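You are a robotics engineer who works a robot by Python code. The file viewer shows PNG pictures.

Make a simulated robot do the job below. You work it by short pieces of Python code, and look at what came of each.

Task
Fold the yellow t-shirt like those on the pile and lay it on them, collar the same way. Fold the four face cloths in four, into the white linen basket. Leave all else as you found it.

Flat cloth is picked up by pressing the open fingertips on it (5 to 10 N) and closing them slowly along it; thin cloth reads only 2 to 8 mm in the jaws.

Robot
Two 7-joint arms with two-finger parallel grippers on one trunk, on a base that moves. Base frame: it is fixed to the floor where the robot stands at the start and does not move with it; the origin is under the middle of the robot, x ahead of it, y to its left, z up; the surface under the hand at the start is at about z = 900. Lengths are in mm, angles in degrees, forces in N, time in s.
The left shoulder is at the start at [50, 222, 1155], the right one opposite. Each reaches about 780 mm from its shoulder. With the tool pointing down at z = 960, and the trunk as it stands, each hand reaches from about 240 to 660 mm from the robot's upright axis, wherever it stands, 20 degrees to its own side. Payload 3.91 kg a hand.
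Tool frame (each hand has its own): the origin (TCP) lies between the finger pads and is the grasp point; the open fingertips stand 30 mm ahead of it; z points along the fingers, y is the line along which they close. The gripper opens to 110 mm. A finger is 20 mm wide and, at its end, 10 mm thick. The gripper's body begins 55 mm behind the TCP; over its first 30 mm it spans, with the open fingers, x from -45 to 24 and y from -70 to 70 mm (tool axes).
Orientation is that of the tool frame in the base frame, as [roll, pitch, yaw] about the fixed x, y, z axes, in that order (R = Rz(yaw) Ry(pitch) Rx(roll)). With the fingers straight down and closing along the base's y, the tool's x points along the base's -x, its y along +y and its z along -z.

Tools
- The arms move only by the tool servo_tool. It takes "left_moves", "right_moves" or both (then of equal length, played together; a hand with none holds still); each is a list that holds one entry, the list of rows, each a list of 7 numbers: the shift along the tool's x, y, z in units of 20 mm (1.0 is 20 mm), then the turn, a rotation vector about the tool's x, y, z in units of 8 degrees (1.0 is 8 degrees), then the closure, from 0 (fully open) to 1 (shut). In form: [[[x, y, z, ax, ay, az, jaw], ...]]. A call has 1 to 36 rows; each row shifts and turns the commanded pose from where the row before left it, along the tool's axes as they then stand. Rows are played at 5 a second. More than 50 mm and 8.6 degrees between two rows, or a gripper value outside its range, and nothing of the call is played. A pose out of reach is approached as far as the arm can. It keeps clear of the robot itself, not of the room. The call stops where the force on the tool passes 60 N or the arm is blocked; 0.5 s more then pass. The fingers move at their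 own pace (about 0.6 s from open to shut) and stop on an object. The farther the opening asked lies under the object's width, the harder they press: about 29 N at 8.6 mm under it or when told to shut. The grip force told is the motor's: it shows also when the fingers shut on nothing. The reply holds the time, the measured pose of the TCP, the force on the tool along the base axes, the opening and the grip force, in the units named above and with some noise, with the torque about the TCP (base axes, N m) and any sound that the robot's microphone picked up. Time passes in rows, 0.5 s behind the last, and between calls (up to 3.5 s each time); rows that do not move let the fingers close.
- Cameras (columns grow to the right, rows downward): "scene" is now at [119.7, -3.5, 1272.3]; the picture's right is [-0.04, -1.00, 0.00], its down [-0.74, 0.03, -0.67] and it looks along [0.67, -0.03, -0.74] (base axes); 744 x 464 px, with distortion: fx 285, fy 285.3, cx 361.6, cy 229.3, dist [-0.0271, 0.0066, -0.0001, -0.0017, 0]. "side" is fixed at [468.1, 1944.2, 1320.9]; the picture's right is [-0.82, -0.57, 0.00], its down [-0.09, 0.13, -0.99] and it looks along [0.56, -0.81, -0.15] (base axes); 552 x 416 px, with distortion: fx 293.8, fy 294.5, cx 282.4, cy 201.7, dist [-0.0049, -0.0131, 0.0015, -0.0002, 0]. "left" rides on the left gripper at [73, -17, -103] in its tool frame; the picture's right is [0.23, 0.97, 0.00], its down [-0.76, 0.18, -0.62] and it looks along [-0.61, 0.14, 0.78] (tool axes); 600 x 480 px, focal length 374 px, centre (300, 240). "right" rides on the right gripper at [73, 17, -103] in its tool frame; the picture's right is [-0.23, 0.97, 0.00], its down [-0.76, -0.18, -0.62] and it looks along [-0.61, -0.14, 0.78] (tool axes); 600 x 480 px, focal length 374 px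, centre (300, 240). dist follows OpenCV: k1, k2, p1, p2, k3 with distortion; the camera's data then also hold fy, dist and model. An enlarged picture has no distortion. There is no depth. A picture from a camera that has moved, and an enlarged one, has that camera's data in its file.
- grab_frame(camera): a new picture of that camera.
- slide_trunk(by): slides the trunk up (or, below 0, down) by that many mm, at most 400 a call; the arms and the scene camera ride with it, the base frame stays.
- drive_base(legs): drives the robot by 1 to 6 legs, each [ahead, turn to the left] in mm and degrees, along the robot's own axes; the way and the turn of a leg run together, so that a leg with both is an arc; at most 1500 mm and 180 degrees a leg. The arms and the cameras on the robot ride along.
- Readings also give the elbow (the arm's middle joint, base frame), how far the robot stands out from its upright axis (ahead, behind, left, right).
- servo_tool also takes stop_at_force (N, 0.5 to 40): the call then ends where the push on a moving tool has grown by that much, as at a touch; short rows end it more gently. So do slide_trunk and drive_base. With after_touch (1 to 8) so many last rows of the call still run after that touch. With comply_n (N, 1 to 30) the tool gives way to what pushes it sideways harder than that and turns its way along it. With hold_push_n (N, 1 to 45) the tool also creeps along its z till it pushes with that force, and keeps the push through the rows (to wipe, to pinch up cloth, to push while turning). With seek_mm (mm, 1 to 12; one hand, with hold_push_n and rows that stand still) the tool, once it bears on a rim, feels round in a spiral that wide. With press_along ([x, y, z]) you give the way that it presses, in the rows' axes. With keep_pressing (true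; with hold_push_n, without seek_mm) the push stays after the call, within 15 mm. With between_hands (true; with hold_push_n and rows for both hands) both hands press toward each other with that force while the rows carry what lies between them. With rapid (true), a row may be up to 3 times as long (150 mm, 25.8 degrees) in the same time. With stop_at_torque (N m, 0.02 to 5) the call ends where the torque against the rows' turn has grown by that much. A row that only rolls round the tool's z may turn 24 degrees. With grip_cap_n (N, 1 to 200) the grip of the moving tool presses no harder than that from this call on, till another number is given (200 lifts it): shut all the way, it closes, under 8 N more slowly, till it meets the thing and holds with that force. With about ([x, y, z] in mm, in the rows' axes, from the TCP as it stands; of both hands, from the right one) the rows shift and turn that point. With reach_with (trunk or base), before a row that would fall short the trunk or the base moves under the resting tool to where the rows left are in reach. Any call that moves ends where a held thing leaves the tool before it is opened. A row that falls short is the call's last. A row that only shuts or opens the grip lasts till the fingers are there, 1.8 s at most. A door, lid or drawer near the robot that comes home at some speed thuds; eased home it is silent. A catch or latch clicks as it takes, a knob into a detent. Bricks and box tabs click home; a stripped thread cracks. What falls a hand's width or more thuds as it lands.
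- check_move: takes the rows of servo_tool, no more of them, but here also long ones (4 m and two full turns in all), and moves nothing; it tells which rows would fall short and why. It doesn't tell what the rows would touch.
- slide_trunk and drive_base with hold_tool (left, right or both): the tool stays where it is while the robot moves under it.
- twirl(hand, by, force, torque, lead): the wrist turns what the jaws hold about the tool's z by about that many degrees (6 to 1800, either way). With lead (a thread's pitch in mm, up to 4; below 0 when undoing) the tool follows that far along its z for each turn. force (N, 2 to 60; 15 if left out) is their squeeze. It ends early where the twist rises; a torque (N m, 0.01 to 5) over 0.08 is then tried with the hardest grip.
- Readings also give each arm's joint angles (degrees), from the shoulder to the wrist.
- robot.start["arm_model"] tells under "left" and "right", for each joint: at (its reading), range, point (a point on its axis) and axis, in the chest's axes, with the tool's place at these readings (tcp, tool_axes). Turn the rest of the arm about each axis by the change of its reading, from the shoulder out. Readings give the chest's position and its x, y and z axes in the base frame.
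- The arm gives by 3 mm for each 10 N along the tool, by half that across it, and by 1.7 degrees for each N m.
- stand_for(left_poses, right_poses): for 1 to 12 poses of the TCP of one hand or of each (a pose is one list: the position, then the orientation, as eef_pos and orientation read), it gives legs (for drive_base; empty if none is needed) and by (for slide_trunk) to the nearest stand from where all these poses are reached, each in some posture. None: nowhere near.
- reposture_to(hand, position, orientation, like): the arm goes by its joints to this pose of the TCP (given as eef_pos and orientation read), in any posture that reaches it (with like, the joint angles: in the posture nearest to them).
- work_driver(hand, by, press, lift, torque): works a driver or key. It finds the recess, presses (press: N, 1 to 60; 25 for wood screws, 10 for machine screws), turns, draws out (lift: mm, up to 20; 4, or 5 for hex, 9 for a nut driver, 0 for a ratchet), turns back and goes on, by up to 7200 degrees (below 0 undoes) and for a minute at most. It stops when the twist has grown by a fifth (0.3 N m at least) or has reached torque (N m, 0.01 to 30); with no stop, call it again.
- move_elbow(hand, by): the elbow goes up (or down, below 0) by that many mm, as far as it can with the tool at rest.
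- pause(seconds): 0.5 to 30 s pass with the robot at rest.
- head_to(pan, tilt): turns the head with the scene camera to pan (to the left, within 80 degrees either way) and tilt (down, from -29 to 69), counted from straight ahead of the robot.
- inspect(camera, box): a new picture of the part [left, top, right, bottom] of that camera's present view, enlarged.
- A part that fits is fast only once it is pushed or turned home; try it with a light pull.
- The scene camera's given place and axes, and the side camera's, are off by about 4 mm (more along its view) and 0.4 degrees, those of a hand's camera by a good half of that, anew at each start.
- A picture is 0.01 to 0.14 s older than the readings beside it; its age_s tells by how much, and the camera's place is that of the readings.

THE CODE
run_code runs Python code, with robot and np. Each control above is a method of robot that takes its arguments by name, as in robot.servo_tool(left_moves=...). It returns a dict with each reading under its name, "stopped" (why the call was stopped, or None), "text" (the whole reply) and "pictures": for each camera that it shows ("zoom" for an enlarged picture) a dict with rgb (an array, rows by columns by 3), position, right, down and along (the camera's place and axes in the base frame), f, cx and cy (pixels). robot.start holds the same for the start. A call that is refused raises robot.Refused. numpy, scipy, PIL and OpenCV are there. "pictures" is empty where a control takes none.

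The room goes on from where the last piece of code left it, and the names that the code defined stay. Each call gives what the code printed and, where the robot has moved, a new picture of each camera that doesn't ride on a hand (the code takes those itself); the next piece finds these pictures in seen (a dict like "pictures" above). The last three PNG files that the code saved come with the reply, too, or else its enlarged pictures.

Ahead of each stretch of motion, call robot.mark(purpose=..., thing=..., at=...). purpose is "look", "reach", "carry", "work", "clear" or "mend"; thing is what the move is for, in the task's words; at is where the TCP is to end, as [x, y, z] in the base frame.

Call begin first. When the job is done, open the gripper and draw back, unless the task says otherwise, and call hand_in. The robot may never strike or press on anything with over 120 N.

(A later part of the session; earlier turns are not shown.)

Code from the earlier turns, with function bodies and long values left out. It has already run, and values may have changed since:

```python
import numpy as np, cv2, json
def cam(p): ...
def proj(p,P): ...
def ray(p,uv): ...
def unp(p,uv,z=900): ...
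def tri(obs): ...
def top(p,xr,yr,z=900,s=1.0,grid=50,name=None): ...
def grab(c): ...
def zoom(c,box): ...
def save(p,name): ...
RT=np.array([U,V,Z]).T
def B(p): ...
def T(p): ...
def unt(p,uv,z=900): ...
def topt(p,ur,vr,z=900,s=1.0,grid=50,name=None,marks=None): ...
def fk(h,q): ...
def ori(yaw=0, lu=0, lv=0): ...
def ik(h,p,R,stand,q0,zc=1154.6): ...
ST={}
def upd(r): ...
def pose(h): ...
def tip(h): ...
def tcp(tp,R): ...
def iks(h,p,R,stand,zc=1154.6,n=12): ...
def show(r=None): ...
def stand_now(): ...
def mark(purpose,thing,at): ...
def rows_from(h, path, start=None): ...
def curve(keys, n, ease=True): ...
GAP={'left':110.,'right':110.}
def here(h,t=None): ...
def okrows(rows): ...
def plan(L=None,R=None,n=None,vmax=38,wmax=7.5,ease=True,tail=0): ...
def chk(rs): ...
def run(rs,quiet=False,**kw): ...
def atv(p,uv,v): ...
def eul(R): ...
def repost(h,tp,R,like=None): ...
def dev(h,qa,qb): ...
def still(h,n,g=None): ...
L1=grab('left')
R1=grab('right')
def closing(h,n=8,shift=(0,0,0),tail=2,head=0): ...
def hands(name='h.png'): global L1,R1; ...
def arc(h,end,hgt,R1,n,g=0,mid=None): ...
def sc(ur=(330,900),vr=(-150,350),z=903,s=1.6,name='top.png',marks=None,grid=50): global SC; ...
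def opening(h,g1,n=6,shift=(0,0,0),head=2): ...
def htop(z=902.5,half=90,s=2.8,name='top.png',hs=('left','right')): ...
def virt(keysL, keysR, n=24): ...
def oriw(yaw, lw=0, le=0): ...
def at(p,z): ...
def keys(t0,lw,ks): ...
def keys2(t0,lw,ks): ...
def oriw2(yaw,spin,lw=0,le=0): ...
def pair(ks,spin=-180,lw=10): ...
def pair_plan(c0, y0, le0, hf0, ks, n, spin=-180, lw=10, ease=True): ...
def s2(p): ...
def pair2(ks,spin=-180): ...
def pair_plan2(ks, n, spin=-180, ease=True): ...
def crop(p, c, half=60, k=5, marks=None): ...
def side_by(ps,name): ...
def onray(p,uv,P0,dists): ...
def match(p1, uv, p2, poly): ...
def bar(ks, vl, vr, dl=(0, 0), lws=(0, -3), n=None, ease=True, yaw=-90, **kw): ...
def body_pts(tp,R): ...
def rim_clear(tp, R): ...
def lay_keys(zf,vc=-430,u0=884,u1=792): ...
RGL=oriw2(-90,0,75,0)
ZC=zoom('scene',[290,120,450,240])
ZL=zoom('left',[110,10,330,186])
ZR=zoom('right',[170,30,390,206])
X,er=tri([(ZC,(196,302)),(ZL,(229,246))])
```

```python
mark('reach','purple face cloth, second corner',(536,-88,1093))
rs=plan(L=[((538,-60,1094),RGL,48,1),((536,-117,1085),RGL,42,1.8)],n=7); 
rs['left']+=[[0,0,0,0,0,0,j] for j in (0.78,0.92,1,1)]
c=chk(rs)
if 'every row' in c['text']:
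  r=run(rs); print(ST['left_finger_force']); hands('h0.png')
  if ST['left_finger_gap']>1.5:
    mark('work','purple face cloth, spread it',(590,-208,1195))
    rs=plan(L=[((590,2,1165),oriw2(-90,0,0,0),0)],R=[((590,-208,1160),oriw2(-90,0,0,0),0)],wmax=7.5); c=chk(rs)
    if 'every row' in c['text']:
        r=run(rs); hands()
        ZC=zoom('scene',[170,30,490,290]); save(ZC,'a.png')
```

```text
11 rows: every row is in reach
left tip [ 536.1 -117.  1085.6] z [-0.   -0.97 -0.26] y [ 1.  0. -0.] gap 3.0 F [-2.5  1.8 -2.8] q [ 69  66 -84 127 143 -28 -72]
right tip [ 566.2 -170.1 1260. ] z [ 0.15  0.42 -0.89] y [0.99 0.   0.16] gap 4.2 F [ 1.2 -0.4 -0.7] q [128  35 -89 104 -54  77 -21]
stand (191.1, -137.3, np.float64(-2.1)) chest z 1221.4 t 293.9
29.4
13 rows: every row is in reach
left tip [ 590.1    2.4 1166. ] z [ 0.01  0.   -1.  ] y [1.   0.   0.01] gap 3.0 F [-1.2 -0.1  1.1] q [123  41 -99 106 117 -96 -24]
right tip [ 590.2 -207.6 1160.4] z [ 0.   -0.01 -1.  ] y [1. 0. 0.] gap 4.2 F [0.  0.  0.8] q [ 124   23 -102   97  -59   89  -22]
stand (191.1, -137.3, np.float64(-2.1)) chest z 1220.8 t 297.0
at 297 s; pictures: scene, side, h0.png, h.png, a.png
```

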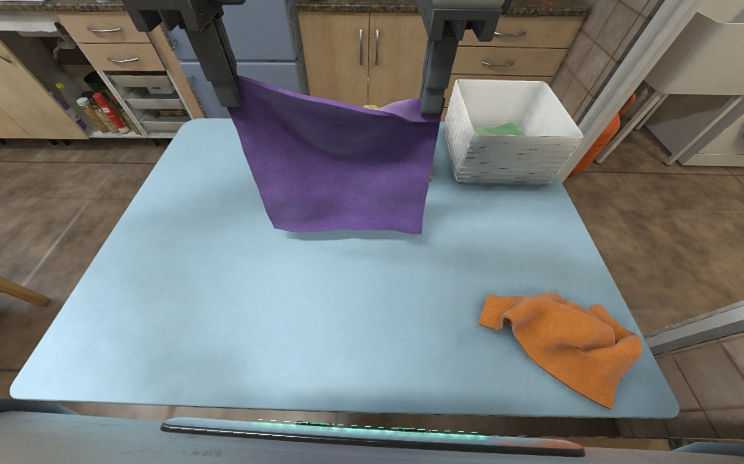

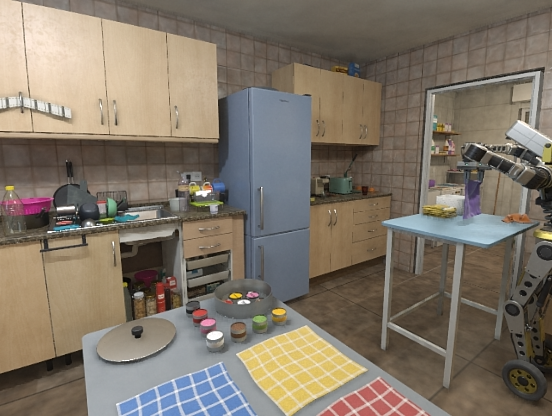

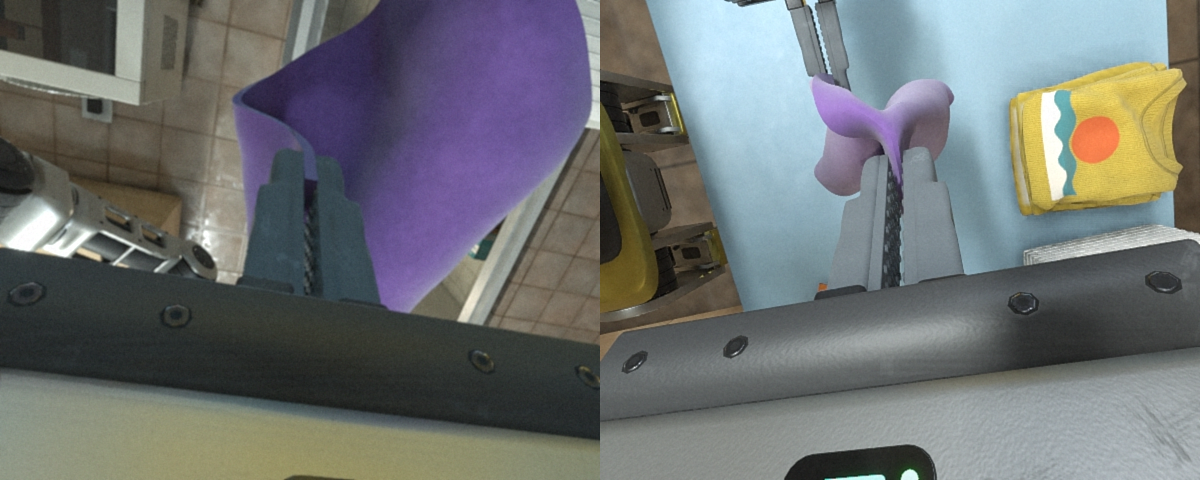

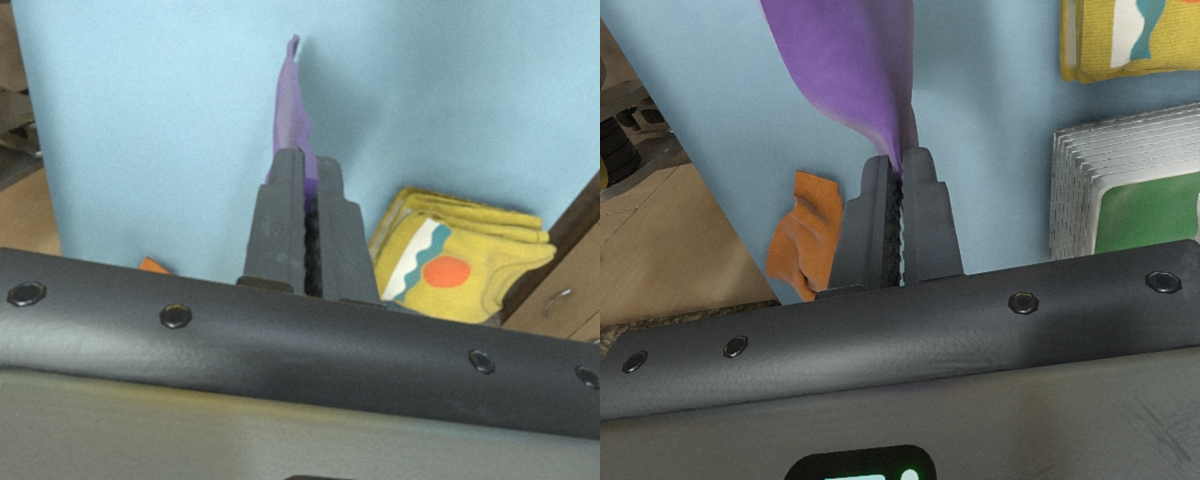

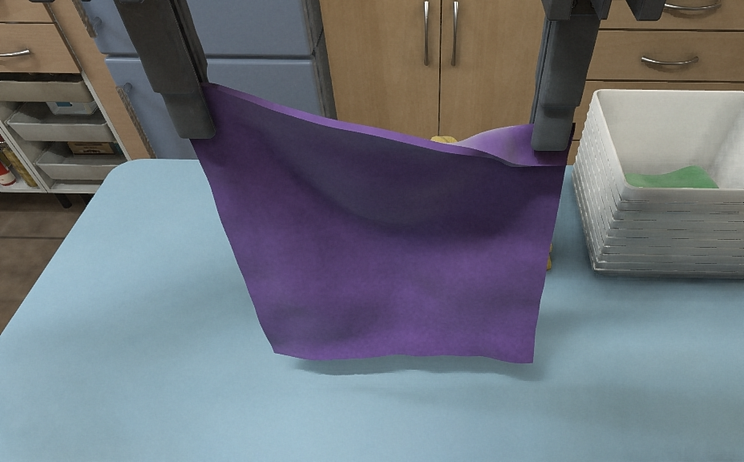

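```python
print(tip('left'),tip('right'),GAP)
s=robot.grab_frame(camera='scene')['pictures']['scene']
from PIL import Image
Image.fromarray(s['rgb']).resize((1488,928)).save('s.png')
hands()
```

```text
[ 590.1    2.4 1166. ] [ 590.2 -207.6 1160.4] {'left': 0.0, 'right': 0.0}
at 299 s; pictures: s.png, h.png
```

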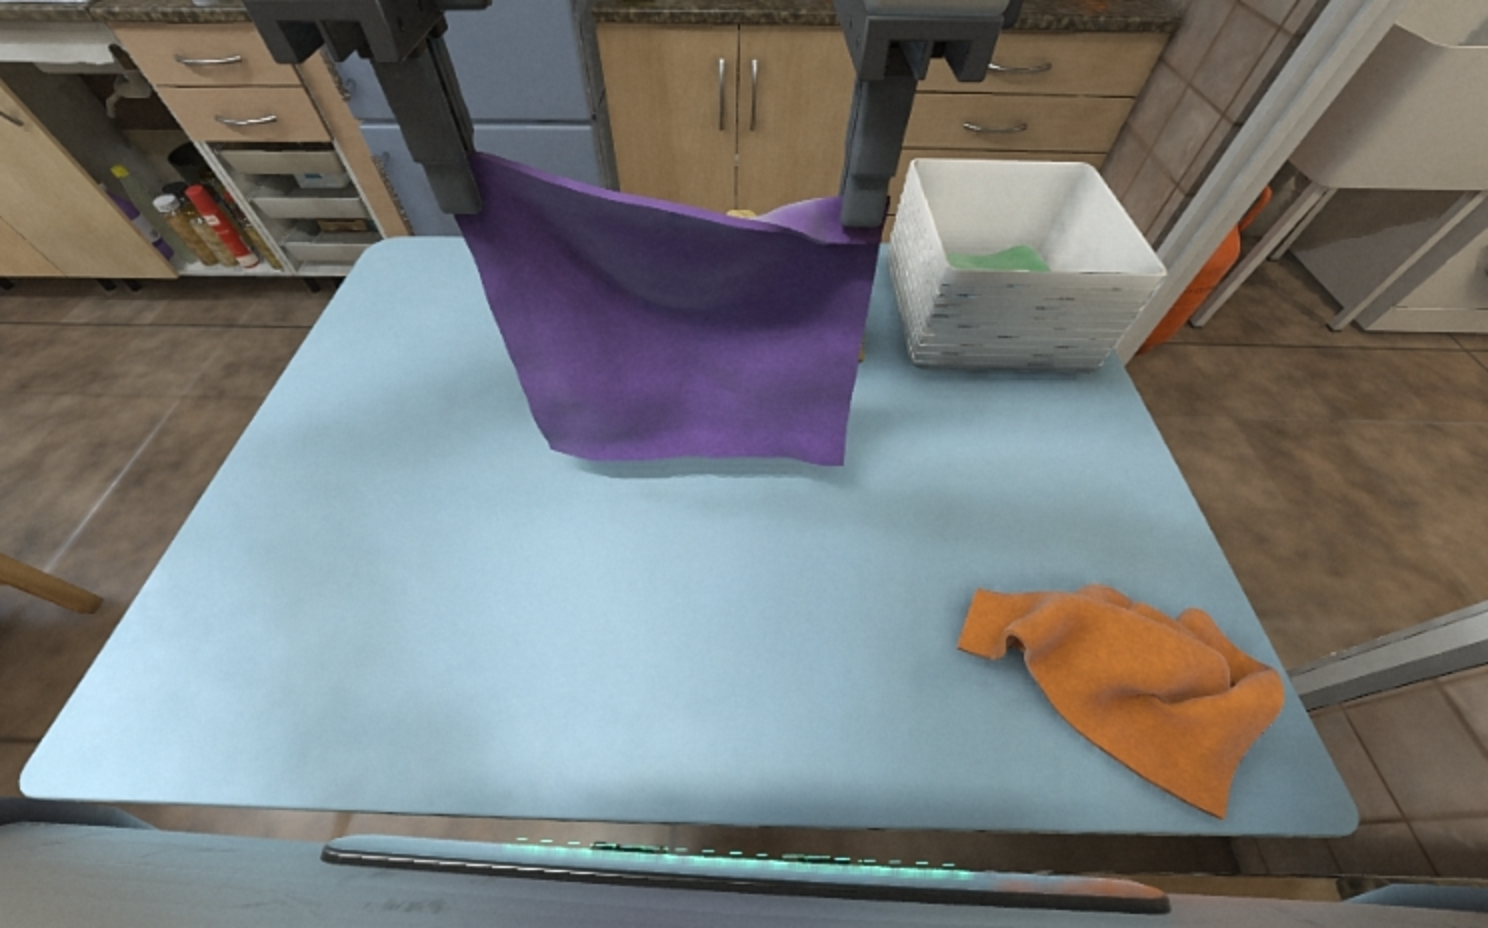

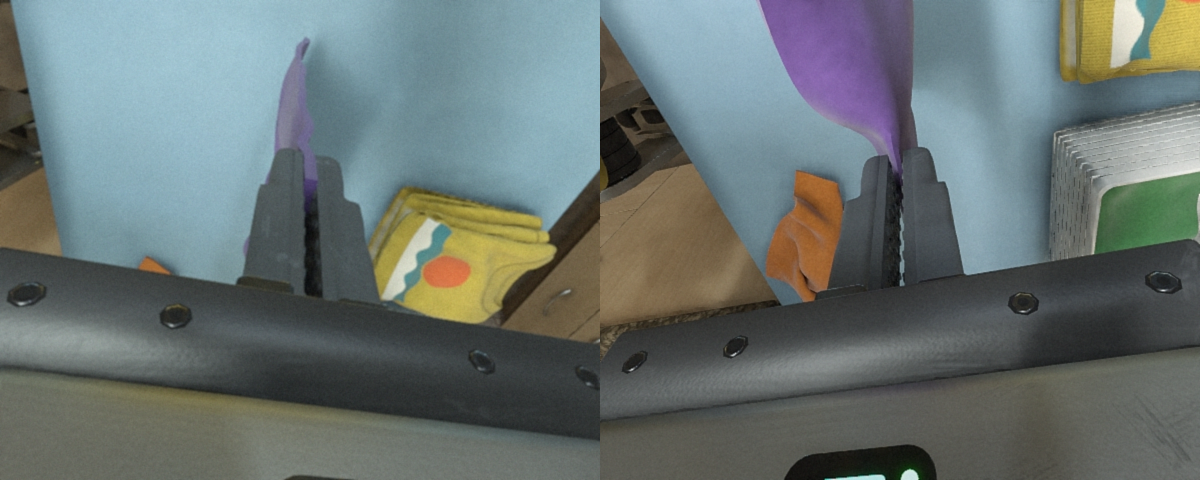

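```python
mark('work','purple face cloth',(507,-210,1001))
rs=bar([(630,1126,10,0,1.5),(612,1100,14,0,2.2),(574,1076,16,0,3.2),(532,1038,12,0,4.4),(507,1001,3,0,5.4)],4,-210,dl=(0,6),lws=(0,0),n=19)
c=chk(rs); print(c['text'][:200])
if 'every row' in c['text']:
    run(rs)
    hands()
    a=topt(L1,(470,680),(-250,50),z=904,s=2.5,grid=25); b=topt(R1,(470,680),(-250,50),z=904,s=2.5,grid=25)
    Image.fromarray(np.hstack([a,b])).save('t.png')
```

```text
19 rows: every row is in reach
every row is in reach
left tip [ 506.4    3.6 1005.8] z [ 0.05 -0.01 -1.  ] y [ 1.   -0.01  0.05] gap 3.0 F [-0.7 -0.5  0.4] q [ 110   48 -110  136   93  -76   -3]
right tip [ 506.8 -209.  1000.8] z [ 0.05  0.01 -1.  ] y [ 1.   -0.    0.05] gap 4.0 F [-0.4  0.4 -0.2] q [ 115   25 -114  126  -82   66    4]
stand (191.1, -137.3, np.float64(-2.1)) chest z 1222.7 t 302.8
at 303 s; pictures: scene, side, h.png, t.png
```

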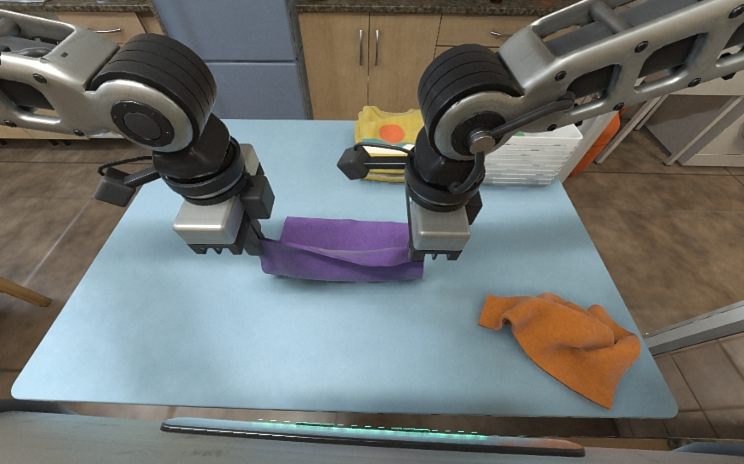

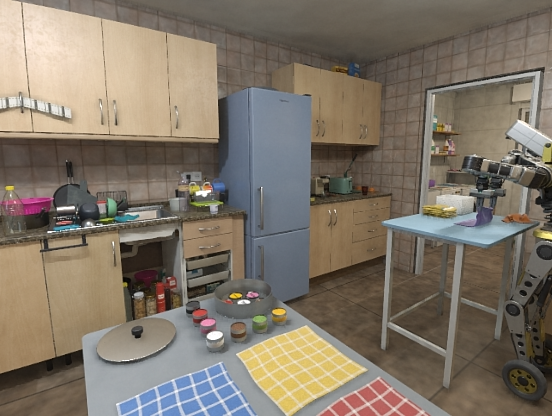

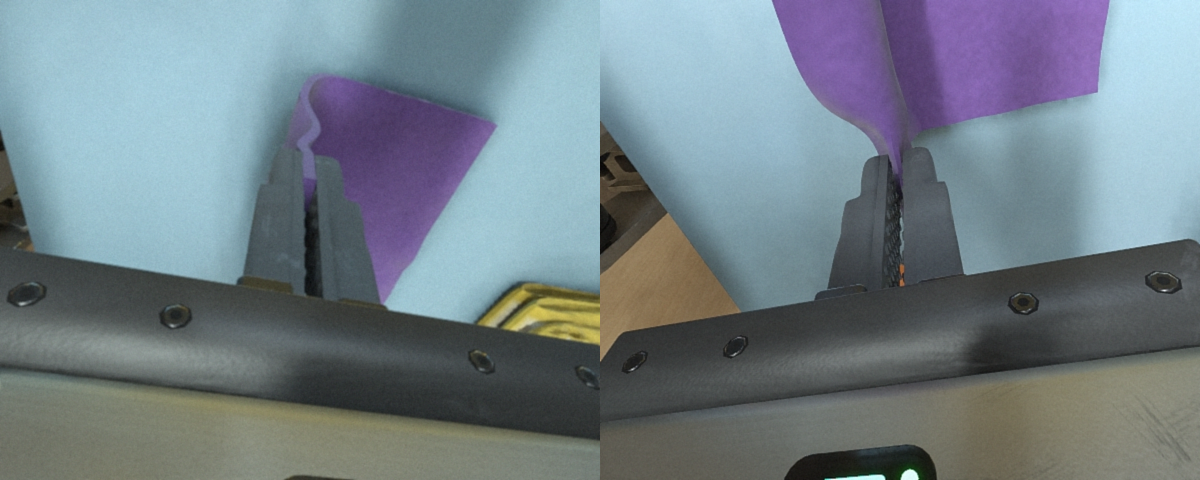

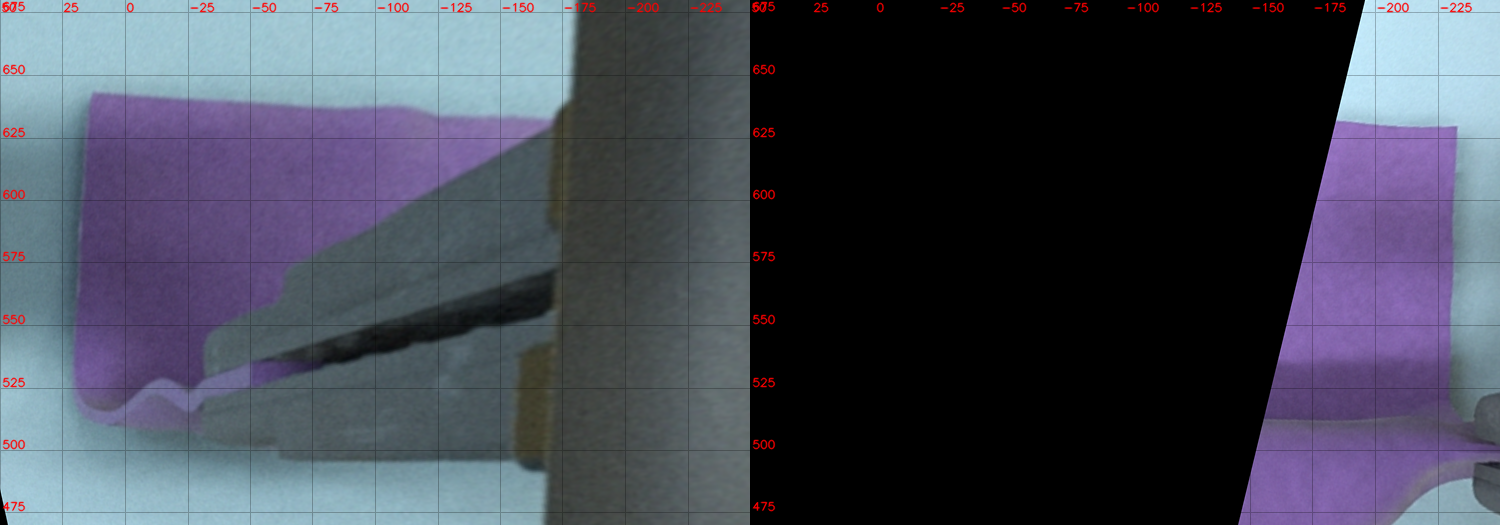

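```python
mark('work','purple face cloth',(593,-217,920))
L=[((548,3,986),oriw2(-90,0,0,-8),0,1),((590,1,950),oriw2(-90,0,0,-20),0,2),((616,-1,921),oriw2(-90,0,0,-27),0,3)]
R=[((544,-212,980),oriw2(-90,0,0,-8),0,1),((577,-215,946),oriw2(-90,0,0,-20),0,2),((593,-217,920),oriw2(-90,0,0,-27),0,3)]
rs=plan(L=L,R=R,n=11)
c=chk(rs); print(c['text'][:200])
if 'every row' in c['text']:
    run(rs)
    hands()
    z=zoom('scene',(240,180,460,320)); Image.fromarray(z['rgb']).save('z.png')
```

```text
11 rows: every row is in reach
every row is in reach
left tip [ 6.159e+02 -5.000e-01  9.211e+02] z [-0.45  0.   -0.89] y [ 0.89  0.01 -0.45] gap 2.8 F [-0.4  0.4 -0.1] q [  90   28 -110   77  115  -88  -43]
right tip [ 593.5 -217.6  920.7] z [-0.45 -0.   -0.89] y [ 0.89  0.   -0.45] gap 4.0 F [ 0.8  1.  -1.1] q [  91   14 -114   74  -60   85  -40]
stand (191.1, -137.3, np.float64(-2.1)) chest z 1223.6 t 305.4
at 305 s; pictures: scene, side, h.png, z.png
```

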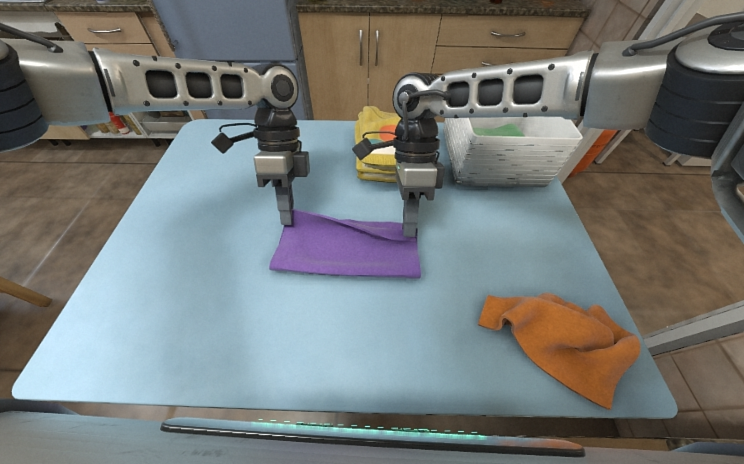

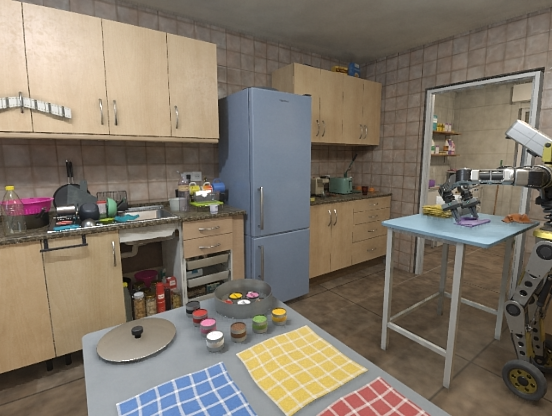

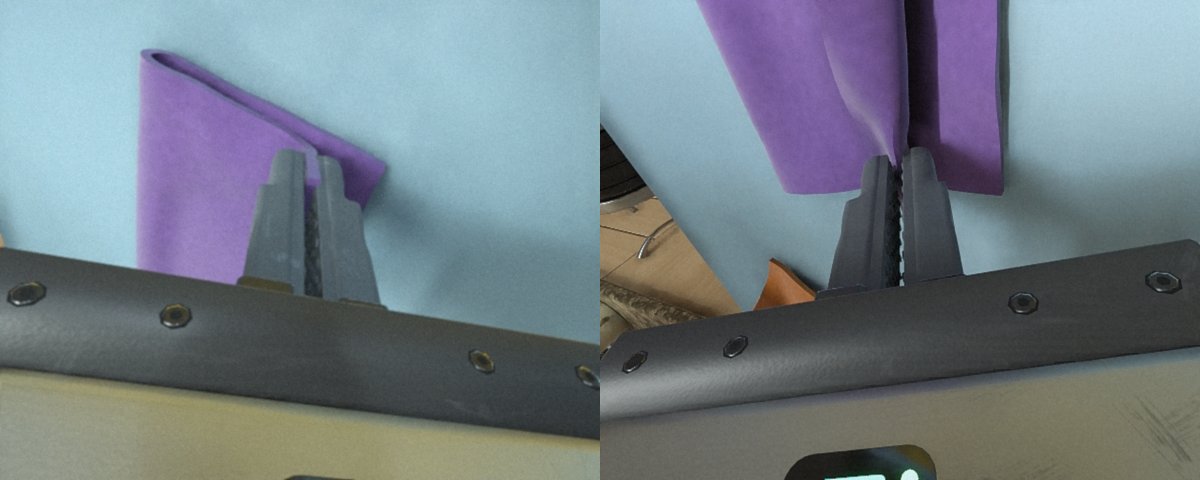

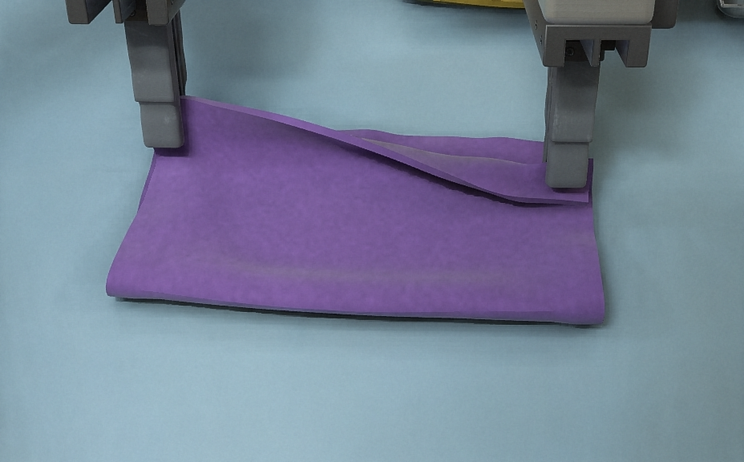

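```python
mark('clear','purple face cloth',(605,-175,985))
L=[((631,-1,927),oriw2(-90,0,0,-19),34,1.0),((640,0,944),oriw2(-90,0,0,-15),34,2.0),((634,22,975),oriw2(-90,0,0,-8),36,2.8),((610,70,1015),oriw2(-90,0,0,0),40,3.9)]
R=[((608,-217,919),oriw2(-90,0,0,-11),30,1.0),((640,-217,920),oriw2(-90,0,0,-2),30,2.0),((640,-208,952),oriw2(-82,0,0,0),36,2.8),((605,-175,985),oriw2(-60,0,0,0),50,3.9)]
rs=plan(L=L,R=R,n=15)
print([okrows(r) for r in rs.values()])
c=chk(rs); print(c['text'][:200])
if 'every row' in c['text']:
    run(rs)
    hands()
    z=zoom('scene',(240,180,460,320)); Image.fromarray(z['rgb']).save('z.png')
    sc(ur=(460,700),vr=(-280,60),z=908,s=2.5,grid=25)
```

```text
[(np.float64(18.092024762308945), np.float64(2.8112)), (np.float64(16.150510456329236), np.float64(5.3848))]
15 rows: every row is in reach
every row is in reach
left tip [ 610.2   69.8 1015.1] z [-0.   -0.01 -1.  ] y [ 1. -0. -0.] gap 39.8 F [-0.4 -0.6  0.7] q [ 110   53 -112  112   99  -80  -32]
right tip [ 604.8 -175.5  985.1] z [ 0. -0. -1.] y [0.87 0.5  0.  ] gap 49.8 F [-0.4 -0.9  0.9] q [ 106   16 -112   98  -77   71  -45]
stand (191.1, -137.3, np.float64(-2.1)) chest z 1221.5 t 308.9
at 309 s; pictures: scene, side, h.png, z.png, top.png
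```

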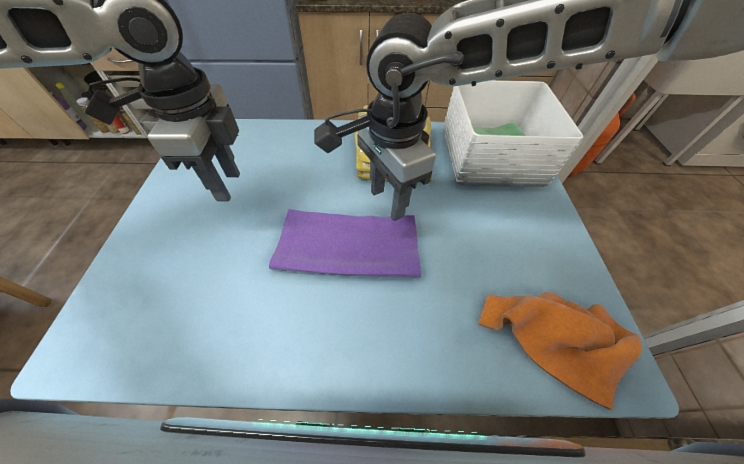

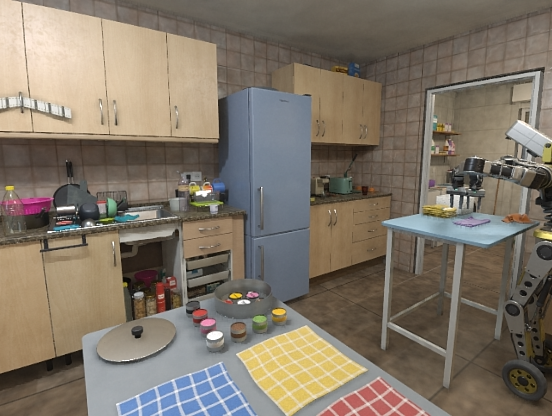

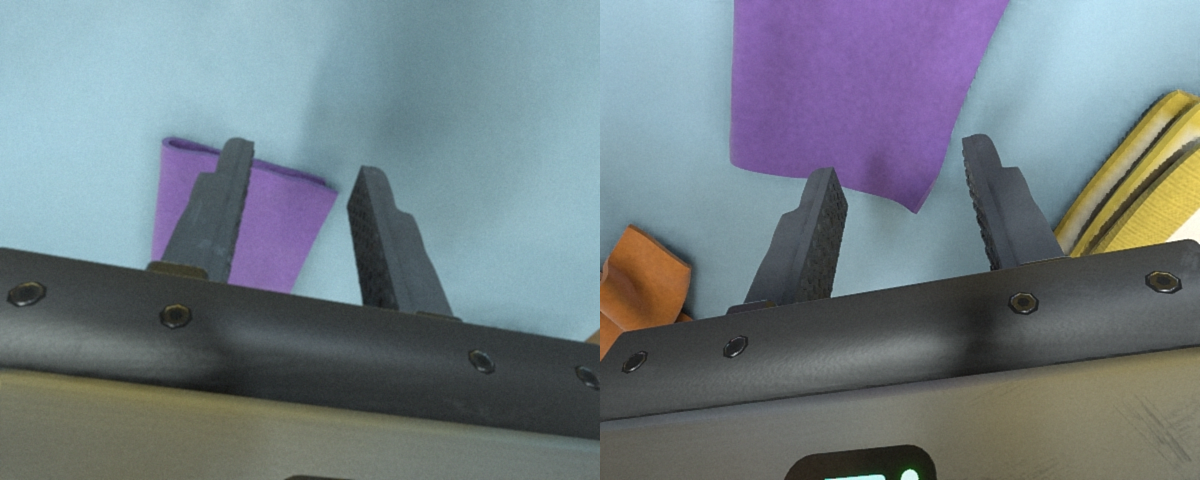

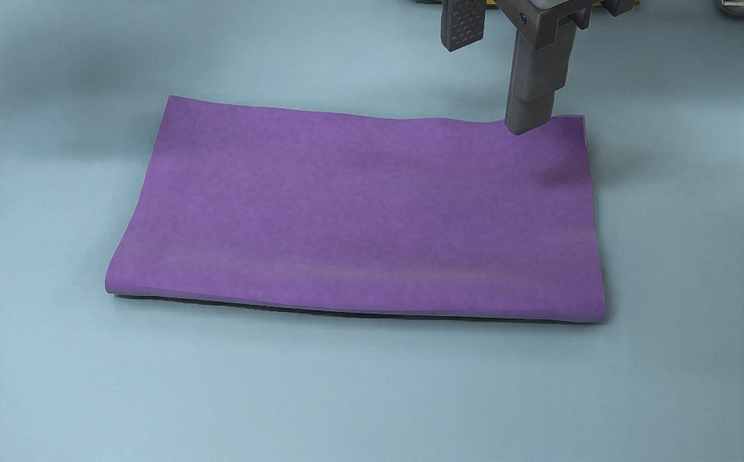

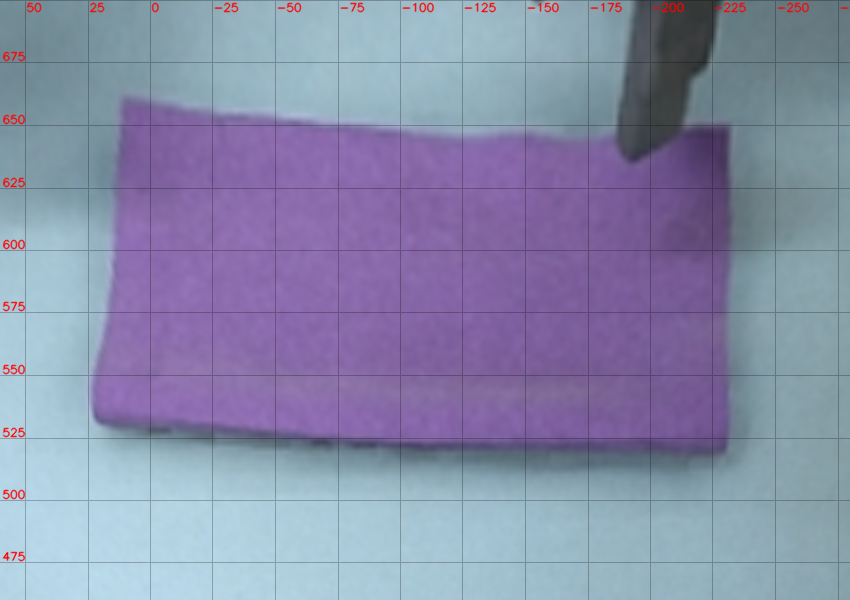

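```python
a=topt(L1,(470,680),(-250,50),z=908,s=2.5,grid=25); b=topt(R1,(470,680),(-260,40),z=908,s=2.5,grid=25)
Image.fromarray(np.hstack([a,b])).save('t.png')
mark('reach','purple face cloth',(578,-107.5,913))
R=[((584,-118,950),oriw2(-12,0,0,0),70,1.6),((578,-107.5,925),oriw2(-2,0,0,0),70,2.3),((578,-107.5,913),oriw2(-2,0,0,0),70,2.8)]
rs=plan(R=R)
print([okrows(r) for r in rs.values()])
c=chk(rs); print(c['text'][:200])
if 'every row' in c['text']:
    run(rs)
    mark('work','purple face cloth',(578,-107.5,903))
    run({'right':closing('right',10,head=4,tail=3)},hold_push_n=10)
    hands()
    z=zoom('scene',(240,180,460,320)); Image.fromarray(z['rgb']).save('z.png')
```

```text
[(np.float64(9.884722150875056), np.float64(7.037632101779689))]
15 rows: every row is in reach
every row is in reach
left tip [ 610.3   69.8 1015.1] z [-0.   -0.01 -1.  ] y [ 1. -0. -0.] gap 39.8 F [-0.6 -0.7  0.9] q [ 110   53 -112  112   99  -80  -32]
right tip [ 577.4 -107.5  912.5] z [-0.01 -0.   -1.  ] y [ 0.03  1.   -0.  ] gap 68.5 F [ 0.9 -0.8  0. ] q [  95    3 -112   92  -85   68  -94]
stand (191.1, -137.3, np.float64(-2.1)) chest z 1222.1 t 312.2
left tip [ 609.8   69.7 1015.4] z [-0. -0. -1.] y [ 1. -0. -0.] gap 39.8 F [-1.  -0.4  1.5] q [ 110   53 -112  112   99  -80  -32]
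right tip [ 578.1 -107.1  906.1] z [ 0. -0. -1.] y [0.03 1.   0.  ] gap 11.0 F [ 0.7 -1.4  9.8] q [  94    3 -113   91  -86   68  -94]
stand (191.1, -137.3, np.float64(-2.1)) chest z 1222.1 t 317.6
at 318 s; pictures: scene, side, t.png, h.png, z.png
```

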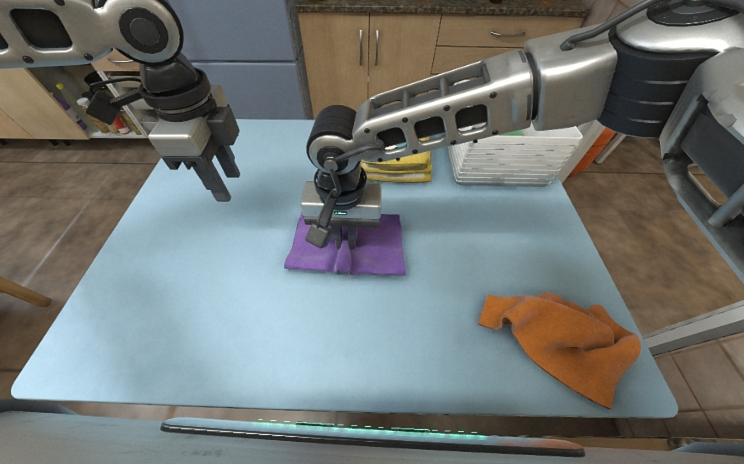

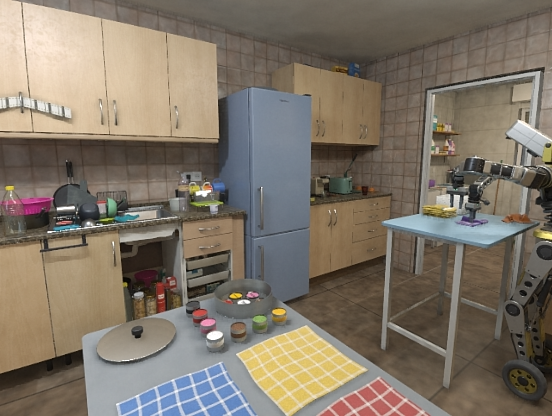

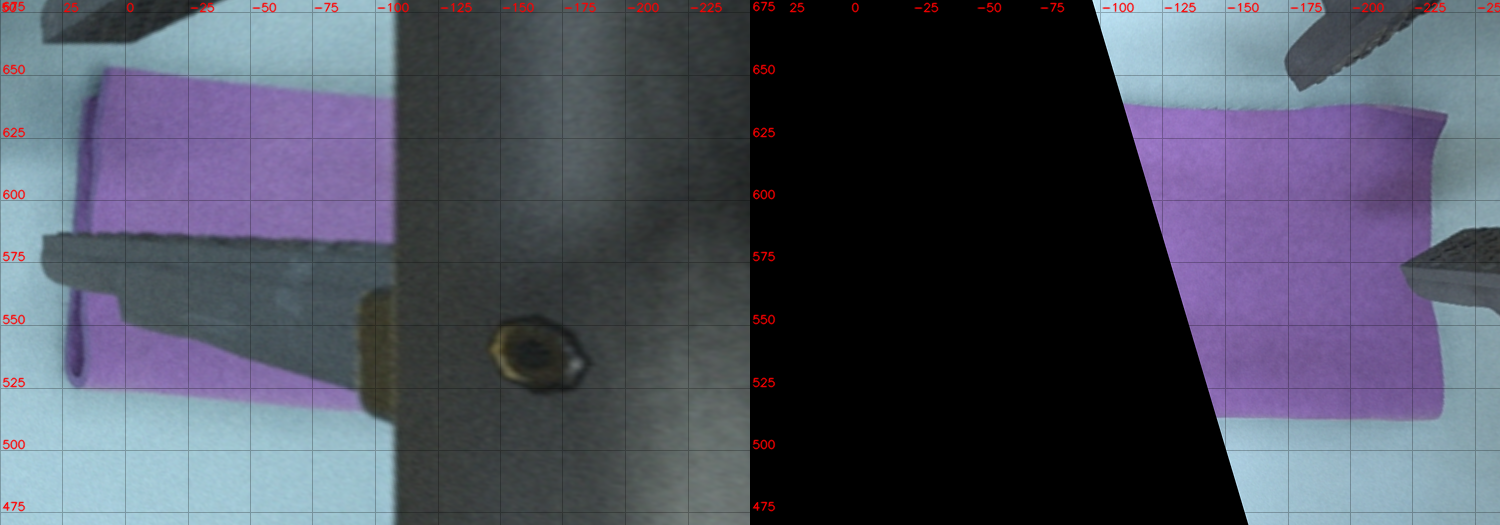

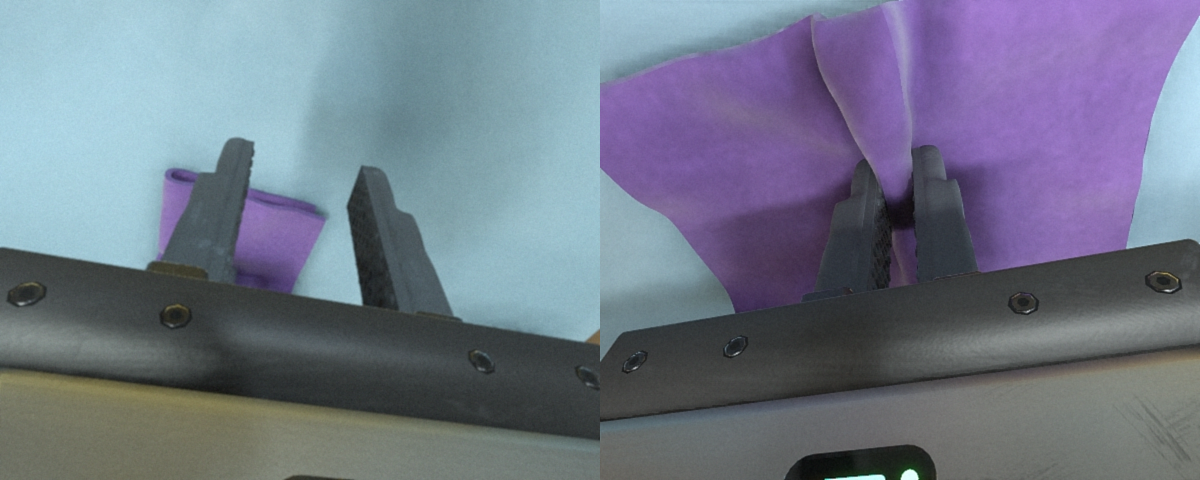

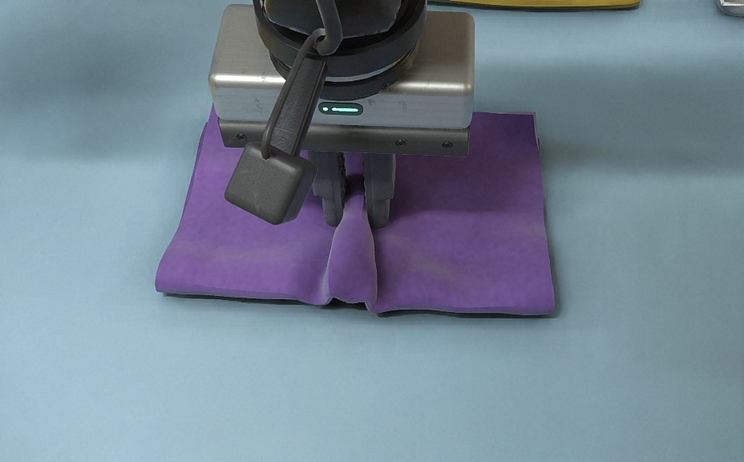

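```python
mark('carry','purple face cloth',(868,-428,1112))
R=[((579,-108,965),oriw2(-3,0,0,0),0,1.2),((610,-160,1080),oriw2(-25,0,0,2),0,2.5),((725,-290,1160),oriw2(-62,0,0,14),0,3.8),((845,-420,1152),oriw2(-87,0,0,30),0,5.1),((868,-428,1112),oriw2(-90,0,0,36),0,6.0)]
rs=plan(R=R,vmax=36)
print([okrows(r) for r in rs.values()],len(rs['right']))
c=chk(rs); print(c['text'][:200])
if 'every row' in c['text']:
    run(rs)
    hands()
    z=zoom('scene',(420,40,620,200)); Image.fromarray(z['rgb']).save('z.png')
    z2=zoom('side',(400,160,510,240)); Image.fromarray(z2['rgb']).save('z2.png')
```

```text
[(np.float64(35.36962391657565), np.float64(6.400101899188793))] 35
35 rows: every row is in reach
every row is in reach
left tip [ 610.3   69.8 1015.1] z [-0.   -0.01 -1.  ] y [ 1. -0. -0.] gap 39.8 F [-0.8  0.5  0.5] q [ 110   53 -112  112   99  -80  -32]
right tip [ 868.  -428.4 1106.3] z [ 0.58  0.   -0.81] y [ 0.81 -0.    0.58] gap 10.2 F [0.4 1.1 2. ] q [ 108   36 -110   65  -90   56  -60]
stand (191.1, -137.3, np.float64(-2.1)) chest z 1221.2 t 325.1
at 325 s; pictures: scene, side, h.png, z.png, z2.png
```

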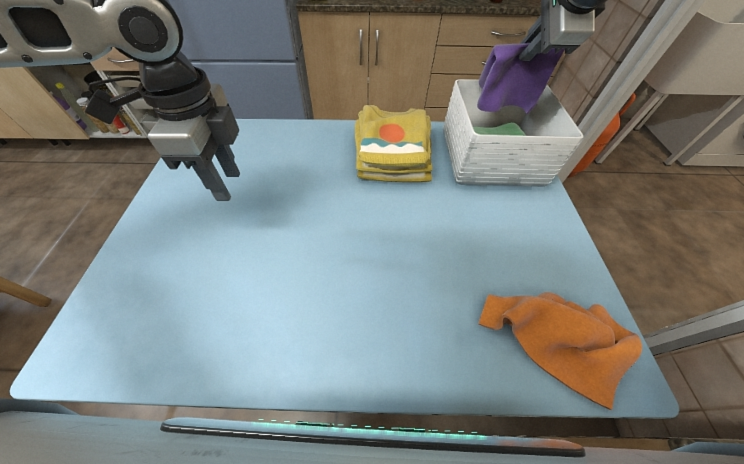

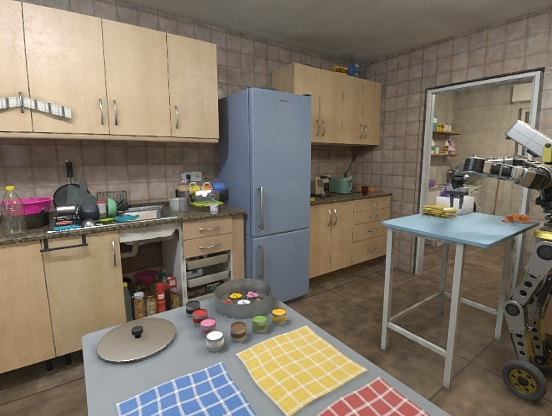

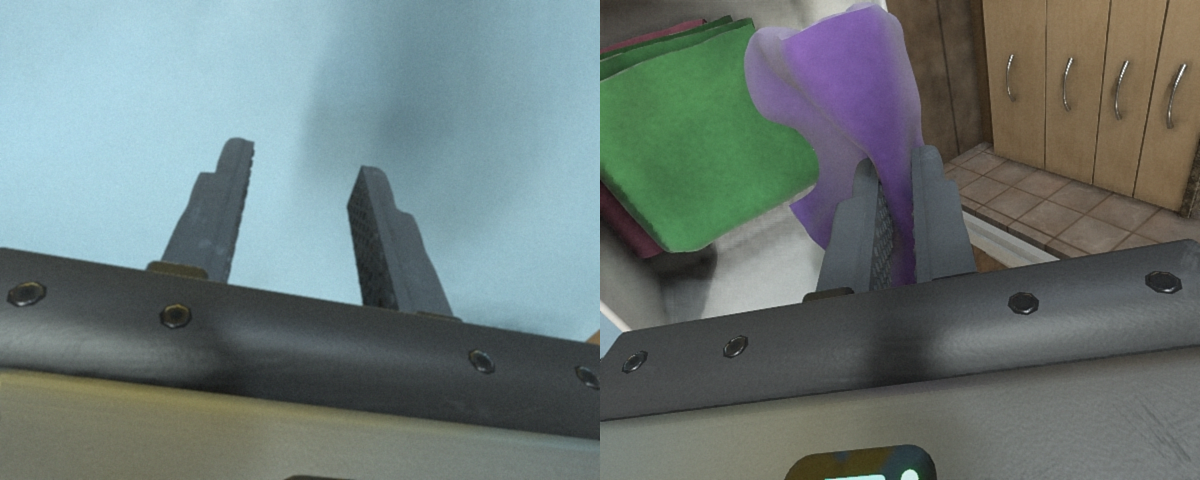

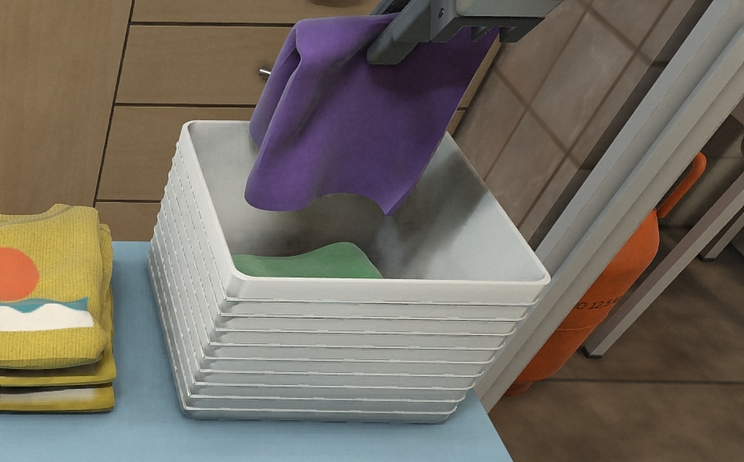

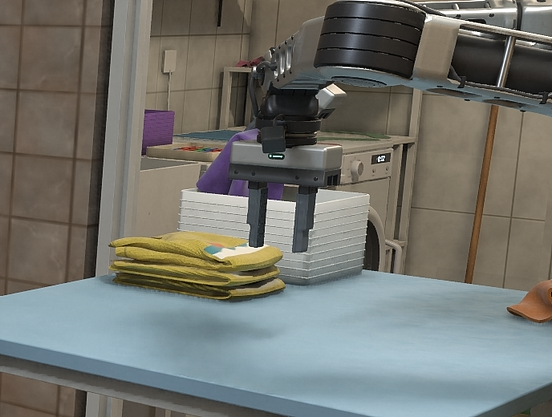

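```python
def onv(p,uv,v):
    C,D=ray(p,[uv]); C=T(C); D=np.array(D[0])@RT
    return np.round(C+D*(v-C[1])/D[1],1)
for uv in [(182,190),(303,200)]: print('rim',onv(z2,uv,-329))
for v in (-365,-400,-490): print(v,onv(z2,(198,190),v))
print('near leaf, +v corner',[onv(z,(262,208),v) for v in (-360,-370,-380)])
print('far leaf, +v corner',[onv(z,(252,142),v) for v in (-360,-370,-380)])
print('near leaf, -v corner',[onv(z,(387,213),v) for v in (-470,-480,-490)])
X,e=tri([(z,(387,213)),(R1,(190,207))]); print(T(X),e)
X,e=tri([(z,(345,243)),(R1,(218,180))]); print('green far right',T(X),e)
topt(R1,(720,960),(-550,-310),z=950,s=3,grid=25,name='t.png');
Image.fromarray(R1['rgb']).resize((1200,960)).save('r.png')
```

```text
rim [ 921.4 -329.  1016.7]
rim [ 744.2 -329.  1020.8]
-365 [ 913.7 -365.  1014.6]
-400 [ 930.1 -400.  1010.1]
-490 [ 972.3 -490.   998.4]
near leaf, +v corner [array([ 806.4, -360. , 1030.9]), array([ 828.9, -370. , 1017.5]), array([ 851.3, -380. , 1004. ])]
far leaf, +v corner [array([ 860.2, -360. , 1047.7]), array([ 885.1, -370. , 1035. ]), array([ 909.9, -380. , 1022.3])]
near leaf, -v corner [array([ 847.6, -470. , 1003.2]), array([ 863.9, -480. ,  993.4]), array([ 880.2, -490. ,  983.5])]
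[ 839.7 -465.4 1008.1] [0.3, 0.3]
green far right [ 877.3 -474.2  960.3] [6.4, 6.4]
at 325 s; pictures: t.png, r.png
```

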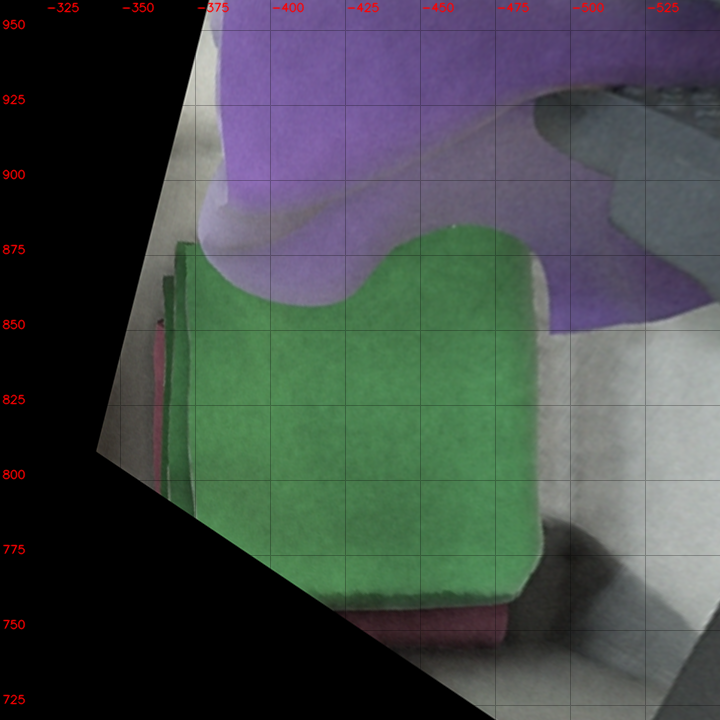

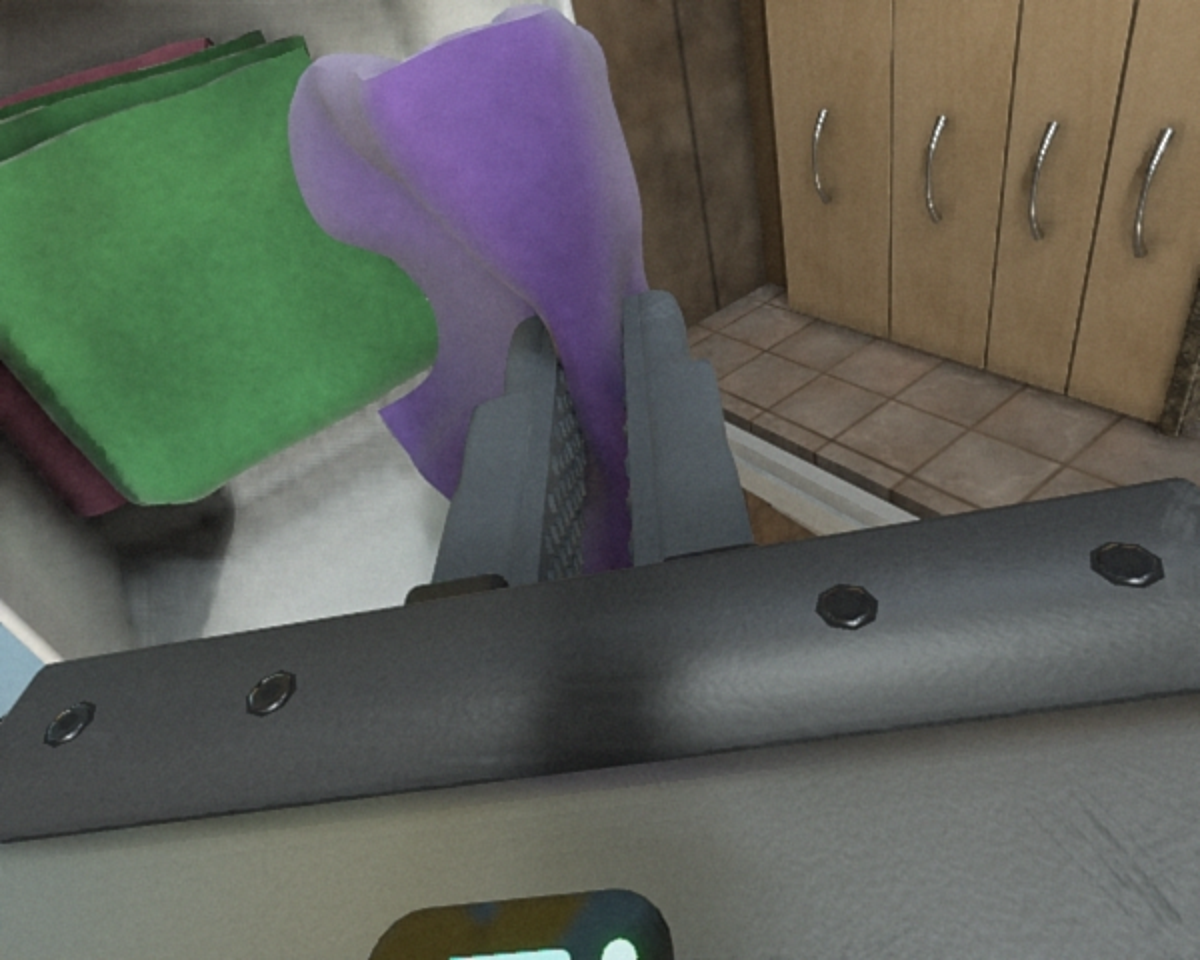

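```python
ks=[(877,1082,38,1.0),(901,1060,42,2.0),(902,1041,40,2.7),(871,1027,33,3.8),(838,1013,23,4.9),(807,995,12,6.0),(788,982,5,7.0)]
R=[((u,-428,z),oriw2(-90,0,0,le),0,t) for u,z,le,t in ks]
print([rim_clear(np.array(k[0],float),k[1]) for k in R])
rs=plan(R=R,n=19,ease=False)
print([okrows(r) for r in rs.values()],len(rs['right']))
c=chk(rs); print(c['text'][:200])
if 'every row' in c['text']:
    mark('carry','purple face cloth',(788,-428,982))
    run(rs)
    hands()
    z=zoom('scene',(420,40,620,200)); Image.fromarray(z['rgb']).save('z.png')
    Image.fromarray(R1['rgb']).resize((1200,960)).save('r.png')
```

```text
[86.6, 75.3, 66.1, 45.5, 38.1, 38.7, 36.1]
[(np.float64(13.084889147409694), np.float64(3.684))] 19
19 rows: every row is in reach
every row is in reach
left tip [ 610.3   69.8 1015.1] z [-0.   -0.01 -1.  ] y [ 1. -0. -0.] gap 39.8 F [-0.5  0.8  0.9] q [ 110   53 -112  112   99  -80  -32]
right tip [ 788.7 -428.2  982. ] z [ 0.09 -0.   -1.  ] y [1.   0.   0.09] gap 9.5 F [-0.3 -1.   1.5] q [  97   30 -110   54  -78   75  -70]
stand (191.1, -137.3, np.float64(-2.1)) chest z 1221.2 t 329.6
at 330 s; pictures: scene, side, h.png, z.png, r.png
```

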